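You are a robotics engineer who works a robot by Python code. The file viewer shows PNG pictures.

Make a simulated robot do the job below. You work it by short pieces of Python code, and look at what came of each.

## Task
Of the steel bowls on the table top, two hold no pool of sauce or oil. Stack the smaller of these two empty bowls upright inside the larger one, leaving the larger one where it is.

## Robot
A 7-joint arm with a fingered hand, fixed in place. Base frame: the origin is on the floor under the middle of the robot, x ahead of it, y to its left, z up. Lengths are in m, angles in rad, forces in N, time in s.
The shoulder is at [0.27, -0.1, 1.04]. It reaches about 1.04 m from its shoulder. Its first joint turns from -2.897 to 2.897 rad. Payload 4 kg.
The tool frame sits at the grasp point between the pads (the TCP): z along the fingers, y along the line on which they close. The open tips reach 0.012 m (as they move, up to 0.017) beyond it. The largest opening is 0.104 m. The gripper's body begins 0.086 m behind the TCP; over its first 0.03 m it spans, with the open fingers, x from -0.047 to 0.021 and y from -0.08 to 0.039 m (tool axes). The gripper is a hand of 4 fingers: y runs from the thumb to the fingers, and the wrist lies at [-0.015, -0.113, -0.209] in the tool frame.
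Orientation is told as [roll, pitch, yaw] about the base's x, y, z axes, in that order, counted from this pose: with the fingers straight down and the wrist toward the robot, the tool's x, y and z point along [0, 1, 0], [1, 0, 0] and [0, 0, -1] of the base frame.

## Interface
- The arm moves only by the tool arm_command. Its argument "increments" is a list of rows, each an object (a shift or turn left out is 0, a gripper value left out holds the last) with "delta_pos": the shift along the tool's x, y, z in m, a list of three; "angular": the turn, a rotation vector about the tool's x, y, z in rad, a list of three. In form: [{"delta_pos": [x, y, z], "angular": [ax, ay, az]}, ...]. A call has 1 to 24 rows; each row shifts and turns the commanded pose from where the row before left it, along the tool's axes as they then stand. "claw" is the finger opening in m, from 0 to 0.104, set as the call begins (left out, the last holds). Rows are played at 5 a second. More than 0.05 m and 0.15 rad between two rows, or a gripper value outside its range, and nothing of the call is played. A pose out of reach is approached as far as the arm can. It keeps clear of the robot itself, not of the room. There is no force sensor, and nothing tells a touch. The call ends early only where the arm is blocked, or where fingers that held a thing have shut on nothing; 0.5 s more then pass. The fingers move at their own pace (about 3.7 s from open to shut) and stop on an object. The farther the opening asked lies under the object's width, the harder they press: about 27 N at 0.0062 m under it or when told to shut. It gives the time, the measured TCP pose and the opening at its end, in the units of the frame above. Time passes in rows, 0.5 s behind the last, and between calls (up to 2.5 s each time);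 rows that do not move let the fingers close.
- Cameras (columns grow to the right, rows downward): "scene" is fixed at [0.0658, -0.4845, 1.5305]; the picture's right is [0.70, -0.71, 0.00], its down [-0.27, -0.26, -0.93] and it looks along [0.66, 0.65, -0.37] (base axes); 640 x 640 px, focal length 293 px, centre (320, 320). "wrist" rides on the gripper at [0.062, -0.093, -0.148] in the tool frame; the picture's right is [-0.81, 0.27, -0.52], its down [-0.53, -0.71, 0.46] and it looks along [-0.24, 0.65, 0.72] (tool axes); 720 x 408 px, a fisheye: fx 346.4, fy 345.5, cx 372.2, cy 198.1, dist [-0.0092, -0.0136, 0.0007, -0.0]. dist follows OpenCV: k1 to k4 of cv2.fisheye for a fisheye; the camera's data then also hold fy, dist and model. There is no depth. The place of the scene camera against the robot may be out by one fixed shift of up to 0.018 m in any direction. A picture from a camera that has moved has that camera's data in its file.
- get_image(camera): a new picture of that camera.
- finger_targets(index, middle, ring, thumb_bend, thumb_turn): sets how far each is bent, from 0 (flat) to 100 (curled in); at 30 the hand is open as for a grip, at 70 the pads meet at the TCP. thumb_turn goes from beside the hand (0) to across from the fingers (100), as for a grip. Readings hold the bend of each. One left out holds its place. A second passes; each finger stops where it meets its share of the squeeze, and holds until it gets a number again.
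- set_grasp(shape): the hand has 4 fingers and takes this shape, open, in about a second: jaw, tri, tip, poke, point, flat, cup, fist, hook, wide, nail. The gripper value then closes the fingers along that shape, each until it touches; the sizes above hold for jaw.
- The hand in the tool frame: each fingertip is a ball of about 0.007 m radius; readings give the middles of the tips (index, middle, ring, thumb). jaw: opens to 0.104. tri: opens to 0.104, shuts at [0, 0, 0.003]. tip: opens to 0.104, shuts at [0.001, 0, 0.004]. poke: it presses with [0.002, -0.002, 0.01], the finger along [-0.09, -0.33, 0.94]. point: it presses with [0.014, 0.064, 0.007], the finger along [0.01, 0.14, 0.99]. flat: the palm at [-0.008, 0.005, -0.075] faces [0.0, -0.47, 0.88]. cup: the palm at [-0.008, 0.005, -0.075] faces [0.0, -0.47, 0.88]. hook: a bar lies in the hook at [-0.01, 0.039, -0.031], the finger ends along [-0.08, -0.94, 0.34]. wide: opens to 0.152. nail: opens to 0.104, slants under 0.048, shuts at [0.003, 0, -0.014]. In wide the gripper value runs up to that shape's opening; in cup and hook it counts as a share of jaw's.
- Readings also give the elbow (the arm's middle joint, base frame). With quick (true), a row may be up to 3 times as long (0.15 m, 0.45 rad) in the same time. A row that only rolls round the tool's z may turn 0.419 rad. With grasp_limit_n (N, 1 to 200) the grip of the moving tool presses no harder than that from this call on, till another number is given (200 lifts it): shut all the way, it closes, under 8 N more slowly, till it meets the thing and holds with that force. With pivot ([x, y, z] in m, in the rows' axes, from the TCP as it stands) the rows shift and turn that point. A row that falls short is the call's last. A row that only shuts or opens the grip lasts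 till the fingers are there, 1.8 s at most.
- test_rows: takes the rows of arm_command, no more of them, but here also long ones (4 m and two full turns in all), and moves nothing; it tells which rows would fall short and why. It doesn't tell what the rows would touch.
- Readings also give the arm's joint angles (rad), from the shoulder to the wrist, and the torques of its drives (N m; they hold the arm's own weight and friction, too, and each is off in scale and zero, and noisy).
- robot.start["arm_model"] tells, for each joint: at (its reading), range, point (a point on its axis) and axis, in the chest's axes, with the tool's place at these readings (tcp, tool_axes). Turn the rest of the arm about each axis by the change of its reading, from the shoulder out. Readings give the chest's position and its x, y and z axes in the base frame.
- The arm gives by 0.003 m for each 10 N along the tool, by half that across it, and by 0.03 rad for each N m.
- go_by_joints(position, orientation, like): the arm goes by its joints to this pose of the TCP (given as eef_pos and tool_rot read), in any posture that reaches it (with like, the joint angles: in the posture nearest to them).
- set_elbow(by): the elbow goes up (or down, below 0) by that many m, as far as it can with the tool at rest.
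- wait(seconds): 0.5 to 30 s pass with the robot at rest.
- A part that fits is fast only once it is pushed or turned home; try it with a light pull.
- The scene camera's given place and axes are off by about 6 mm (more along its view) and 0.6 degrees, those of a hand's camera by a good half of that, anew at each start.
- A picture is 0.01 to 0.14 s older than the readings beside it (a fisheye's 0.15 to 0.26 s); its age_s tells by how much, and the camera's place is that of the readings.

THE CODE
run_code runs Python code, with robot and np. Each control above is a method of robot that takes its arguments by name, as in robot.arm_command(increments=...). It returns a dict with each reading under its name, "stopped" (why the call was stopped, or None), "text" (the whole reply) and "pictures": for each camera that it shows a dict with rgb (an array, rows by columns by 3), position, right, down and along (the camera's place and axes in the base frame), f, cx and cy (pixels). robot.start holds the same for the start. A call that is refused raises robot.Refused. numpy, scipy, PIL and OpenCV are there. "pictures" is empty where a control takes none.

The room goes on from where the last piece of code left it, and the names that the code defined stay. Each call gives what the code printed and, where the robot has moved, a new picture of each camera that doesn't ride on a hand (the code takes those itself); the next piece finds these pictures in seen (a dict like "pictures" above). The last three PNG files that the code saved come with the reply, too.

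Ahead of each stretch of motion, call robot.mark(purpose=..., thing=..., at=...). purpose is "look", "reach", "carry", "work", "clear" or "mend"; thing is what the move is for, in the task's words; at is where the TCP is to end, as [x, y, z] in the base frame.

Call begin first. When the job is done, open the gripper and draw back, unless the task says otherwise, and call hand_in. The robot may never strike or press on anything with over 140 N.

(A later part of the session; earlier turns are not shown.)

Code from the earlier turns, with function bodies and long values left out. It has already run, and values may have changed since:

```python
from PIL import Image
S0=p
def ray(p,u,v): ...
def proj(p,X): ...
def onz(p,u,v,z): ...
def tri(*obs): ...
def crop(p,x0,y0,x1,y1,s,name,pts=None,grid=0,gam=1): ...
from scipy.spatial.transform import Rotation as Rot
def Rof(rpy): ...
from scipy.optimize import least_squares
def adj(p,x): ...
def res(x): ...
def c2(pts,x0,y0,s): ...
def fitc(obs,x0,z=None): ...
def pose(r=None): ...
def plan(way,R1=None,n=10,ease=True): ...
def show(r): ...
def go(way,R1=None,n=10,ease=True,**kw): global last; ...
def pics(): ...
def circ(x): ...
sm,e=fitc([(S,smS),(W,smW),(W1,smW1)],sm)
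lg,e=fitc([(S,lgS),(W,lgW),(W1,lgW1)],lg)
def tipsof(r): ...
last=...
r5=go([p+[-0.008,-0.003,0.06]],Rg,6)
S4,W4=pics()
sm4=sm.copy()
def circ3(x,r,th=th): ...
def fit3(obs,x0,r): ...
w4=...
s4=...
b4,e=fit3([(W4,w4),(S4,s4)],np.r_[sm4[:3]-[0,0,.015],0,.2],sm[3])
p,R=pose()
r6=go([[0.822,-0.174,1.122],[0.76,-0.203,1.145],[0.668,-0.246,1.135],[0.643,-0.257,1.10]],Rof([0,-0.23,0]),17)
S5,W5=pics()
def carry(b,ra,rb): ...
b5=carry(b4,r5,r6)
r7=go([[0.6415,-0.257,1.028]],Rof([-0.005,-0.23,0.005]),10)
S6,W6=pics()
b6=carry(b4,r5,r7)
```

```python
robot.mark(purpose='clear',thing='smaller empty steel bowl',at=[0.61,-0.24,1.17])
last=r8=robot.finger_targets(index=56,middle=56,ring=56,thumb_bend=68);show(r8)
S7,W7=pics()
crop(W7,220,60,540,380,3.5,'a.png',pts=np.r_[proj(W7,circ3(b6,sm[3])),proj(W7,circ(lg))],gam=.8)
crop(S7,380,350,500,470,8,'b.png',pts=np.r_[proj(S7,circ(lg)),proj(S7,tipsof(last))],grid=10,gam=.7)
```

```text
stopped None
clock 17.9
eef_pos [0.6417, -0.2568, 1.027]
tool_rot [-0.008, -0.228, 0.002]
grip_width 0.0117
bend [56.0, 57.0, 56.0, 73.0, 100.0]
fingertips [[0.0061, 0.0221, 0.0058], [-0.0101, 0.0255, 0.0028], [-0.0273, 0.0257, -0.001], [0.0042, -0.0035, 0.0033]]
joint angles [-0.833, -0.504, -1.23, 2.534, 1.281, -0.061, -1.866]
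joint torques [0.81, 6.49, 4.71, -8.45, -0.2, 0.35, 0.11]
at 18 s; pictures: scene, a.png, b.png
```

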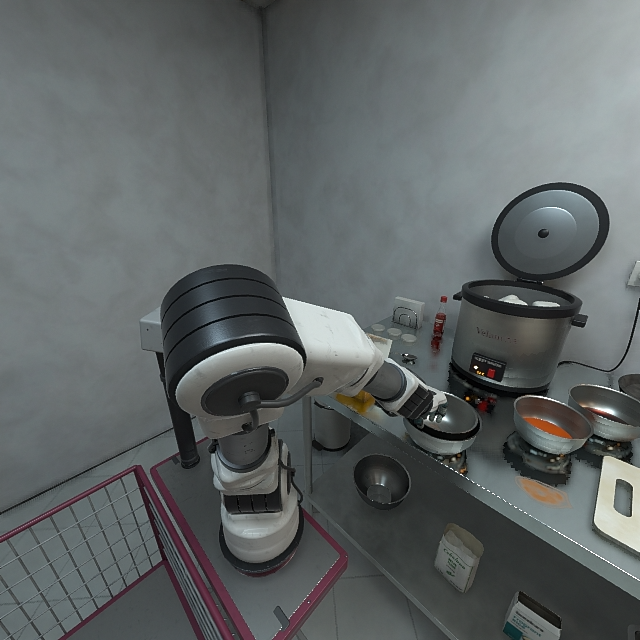

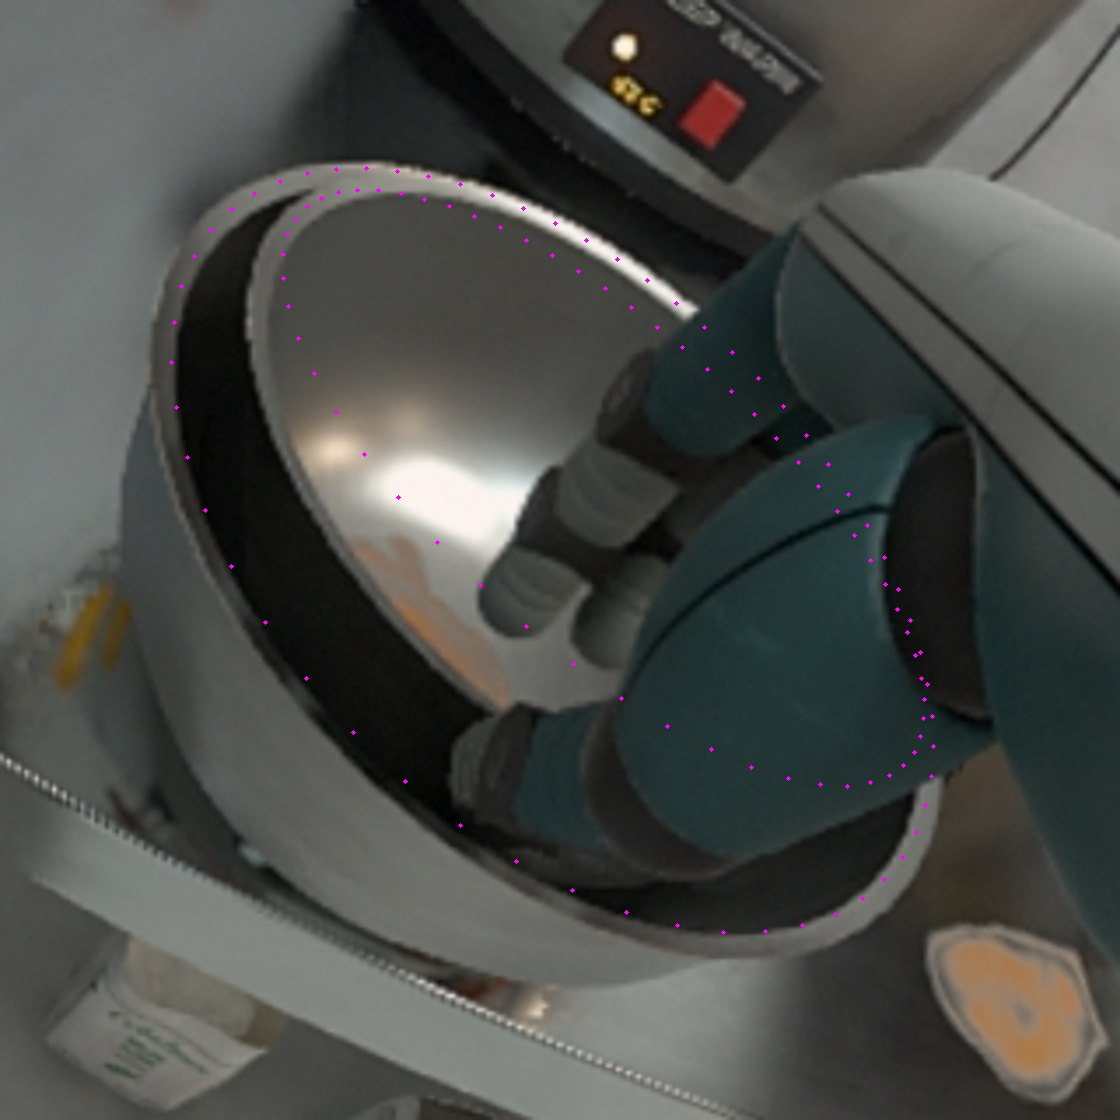

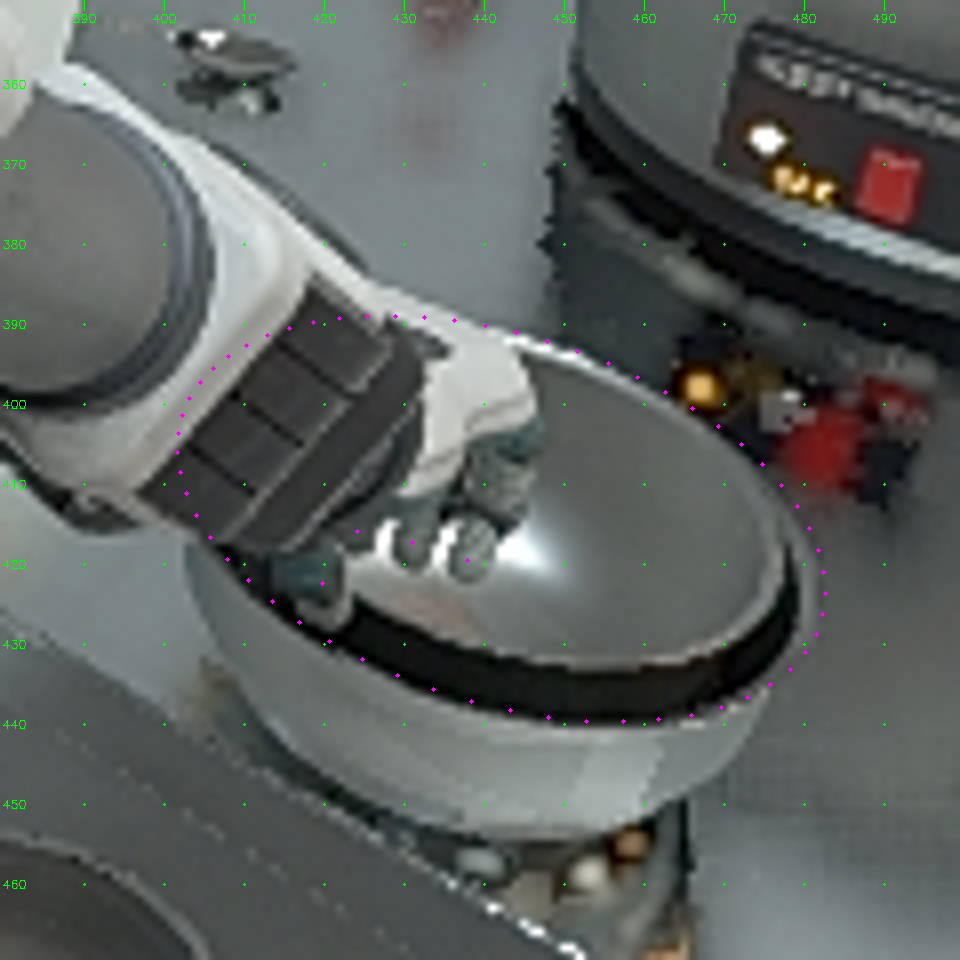

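```python
robot.mark(purpose='clear',thing='smaller empty steel bowl',at=[0.615,-0.257,1.19])
p,R=pose()
r9=go([p+[-0.003,0,0.04]],R,5)
if r9['stopped'] is None:
    r10=go([[0.615,-0.257,1.19]],Rof([0,-0.08,0]),12,claw=0.104)
S8,W8=pics()
crop(W8,0,0,720,408,2,'a.png',pts=proj(W8,circ(lg)),gam=.8)
crop(S8,380,350,500,470,8,'b.png',pts=proj(S8,circ(lg)),grid=10,gam=.7)
d=np.abs(S8['rgb'].astype(int)-S0['rgb'].astype(int)).max(2)
Image.fromarray(np.clip(d*4,0,255).astype(np.uint8)[160:640,260:640]).resize((760,960)).save('c.png')
```

```text
stopped None
clock 19.4
eef_pos [0.639, -0.2572, 1.0672]
tool_rot [-0.004, -0.23, 0.003]
grip_width 0.022
bend [56.0, 56.0, 56.0, 67.0, 100.0]
fingertips [[0.0061, 0.0251, 0.0042], [-0.0106, 0.0259, 0.0041], [-0.0271, 0.0257, 0.0002], [-0.0035, -0.0096, 0.0011]]
joint angles [-0.309, -0.311, -0.836, 2.475, 1.086, 0.241, -1.585]
joint torques [0.92, -0.56, 2.51, -9.43, 0.15, 0.12, 0.08]
stopped None
clock 22.3
eef_pos [0.6155, -0.2568, 1.1904]
tool_rot [-0.004, -0.077, 0.0]
grip_width 0.1005
bend [33.0, 30.0, 30.0, 32.0, 97.0]
fingertips [[0.0063, 0.0541, 0.0033], [-0.0111, 0.0589, 0.0037], [-0.0269, 0.0595, 0.0], [-0.0003, -0.0601, 0.002]]
joint angles [0.262, -0.351, -0.295, 2.171, 0.405, 0.717, -0.801]
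joint torques [1.62, -3.44, 1.65, -10.69, 0.32, -0.48, 0.1]
at 22 s; pictures: scene, a.png, b.png, c.png
```

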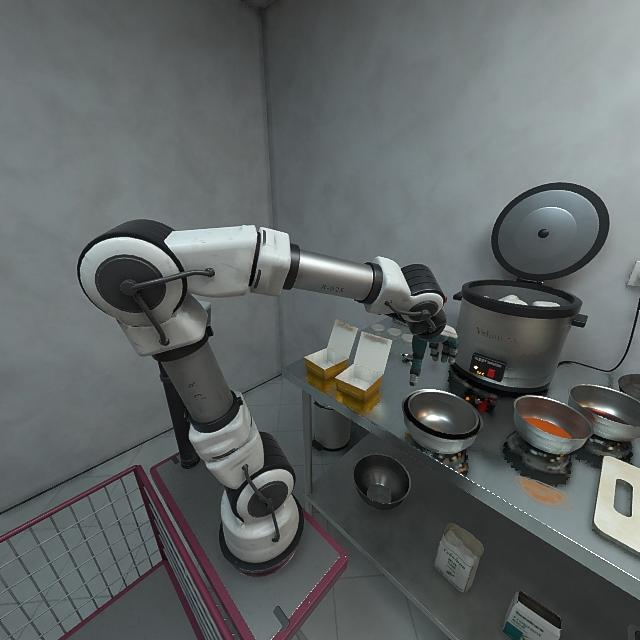

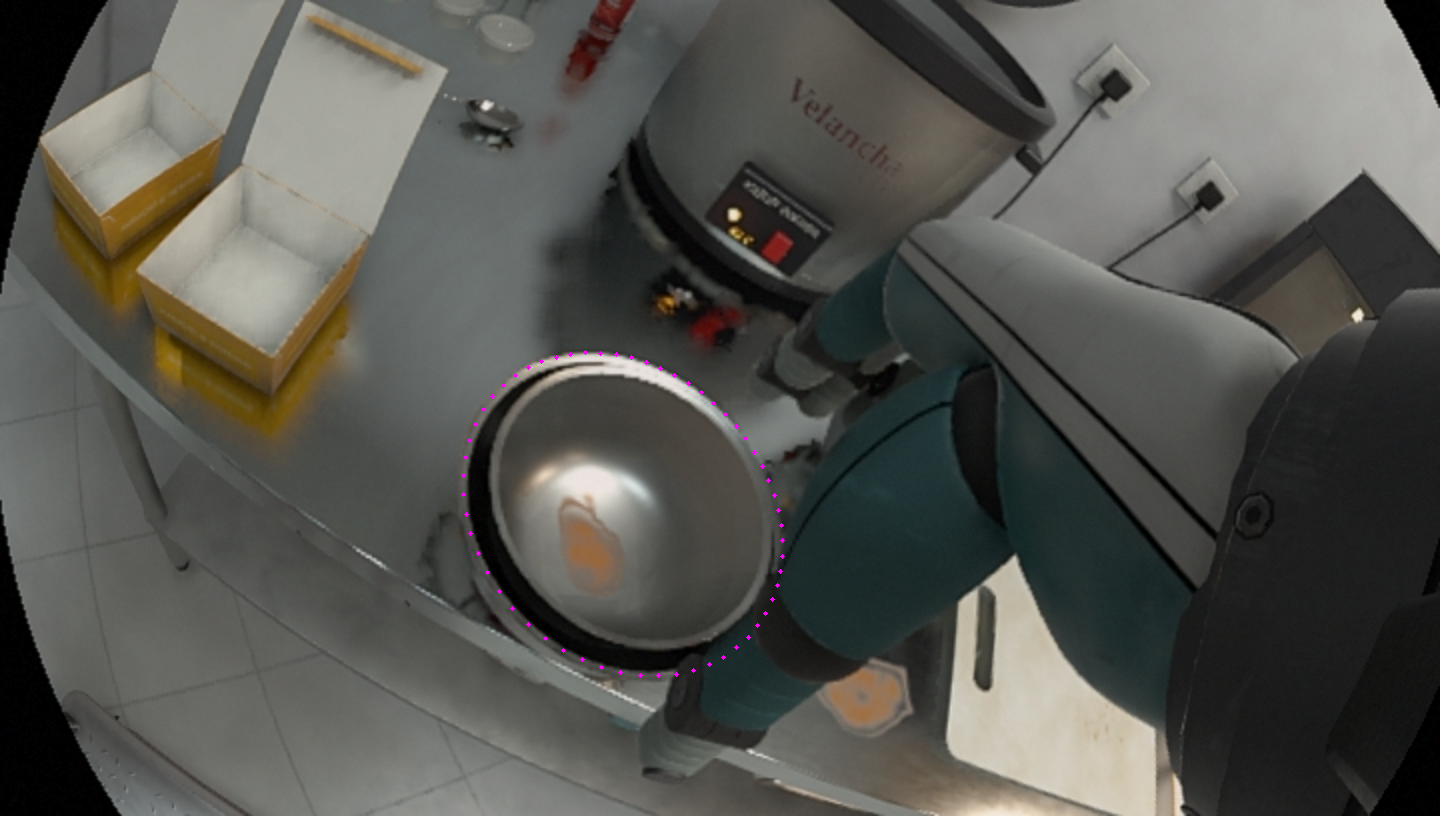

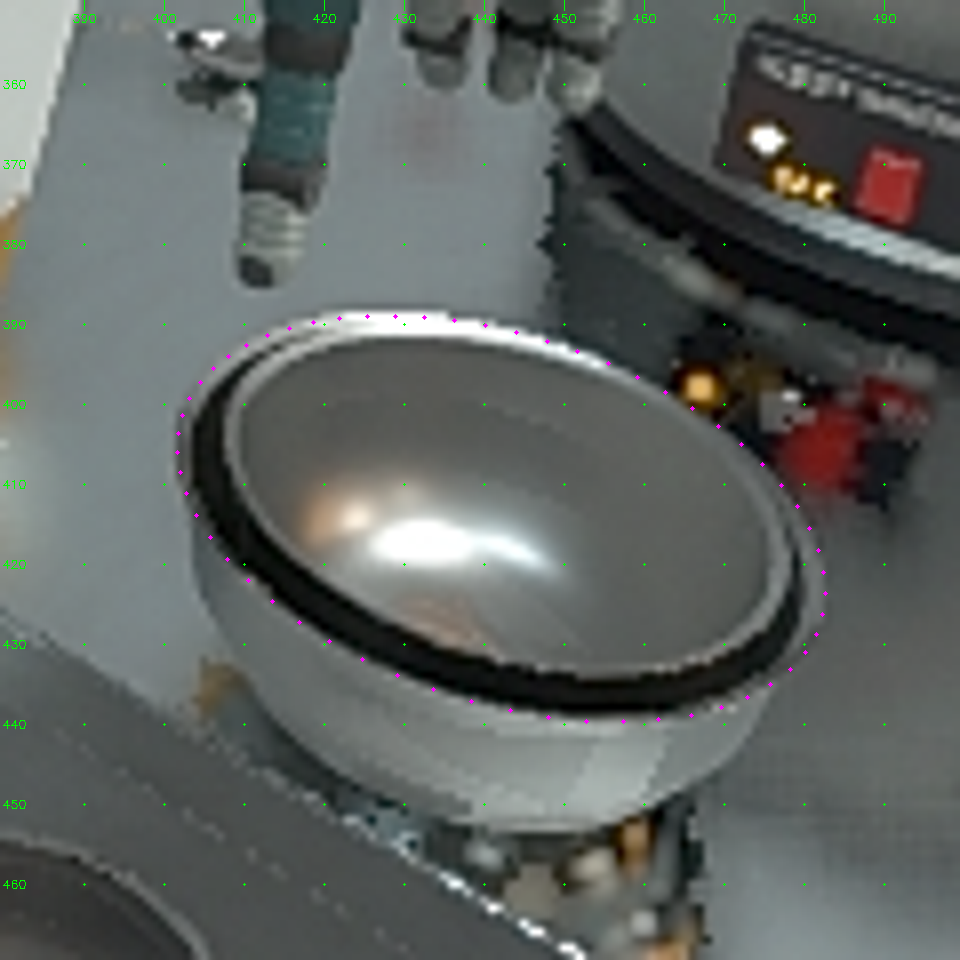

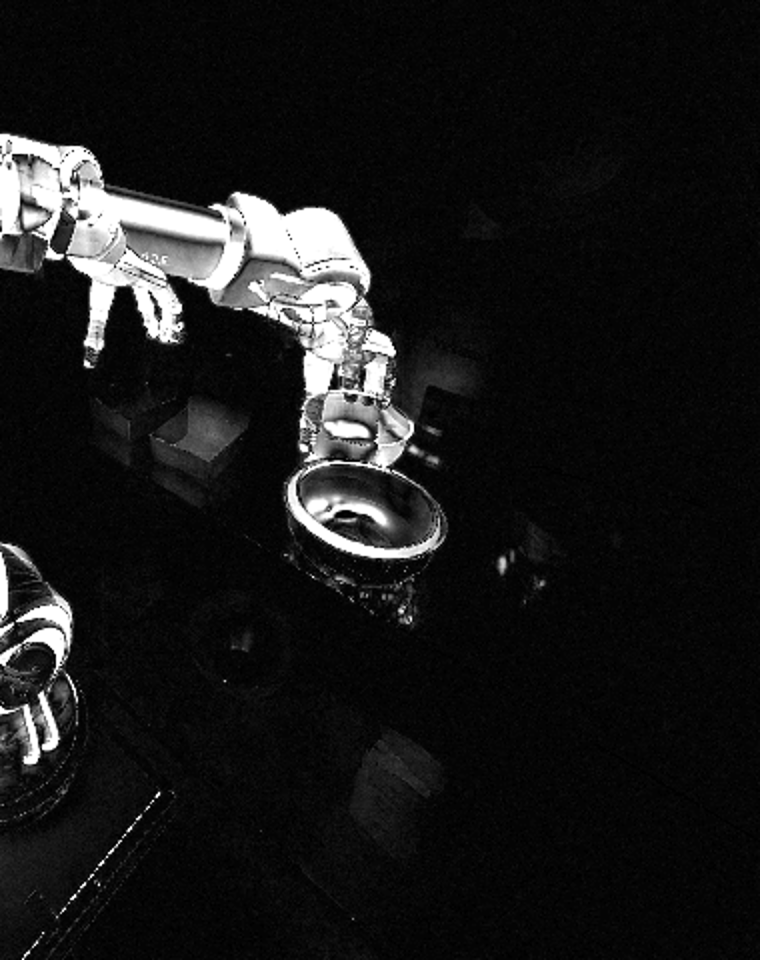

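```python
ws=c2([(495,470),(503,420),(530,386),(580,370),(630,373),(680,394),(725,430),(758,480),(769,540),(755,595),(715,632),(665,645),(610,637),(560,608),(520,565),(500,520)],0,0,2)
ss=c2([(231,425),(250,378),(310,342),(400,329),(500,336),(600,365),(700,425),(762,495),(783,565),(760,625),(700,660),(600,673),(500,660),(400,624),(310,566),(250,495)],380,350,8)
b,e=fit3([(W8,ws),(S8,ss)],np.r_[lg[:3],0.01,0.01],sm[3]);print('small',b[:3],np.degrees(b[3:]),e)
wl=c2([(465,480),(475,420),(515,373),(580,354),(640,362),(468,530),(490,582),(530,630),(580,662),(640,677),(779,510)],0,0,2)
sl=c2([(182,440),(205,378),(270,333),(400,314),(215,540),(290,615),(400,680),(500,712),(610,724),(720,705),(795,655),(816,585),(790,505)],380,350,8)
b2,e=fit3([(W8,wl),(S8,sl)],np.r_[lg[:3],0.01,0.01],lg[3]);print('large',b2[:3],np.degrees(b2[3:]),e,'shift',b2[:3]-lg[:3])
```

```text
small [ 0.72030029 -0.27015823  1.02337259] [0.03385164 1.61868535] 0.7191373853375134
large [ 0.71662495 -0.26926929  1.02067963] [0.12987259 0.0046173 ] 0.5906059761204235 shift [-0.00159819  0.00046587  0.00093399]
at 22 s; pictures: none, as the robot has not moved
```

Request:
hand_in()

```text
Handed in.
```

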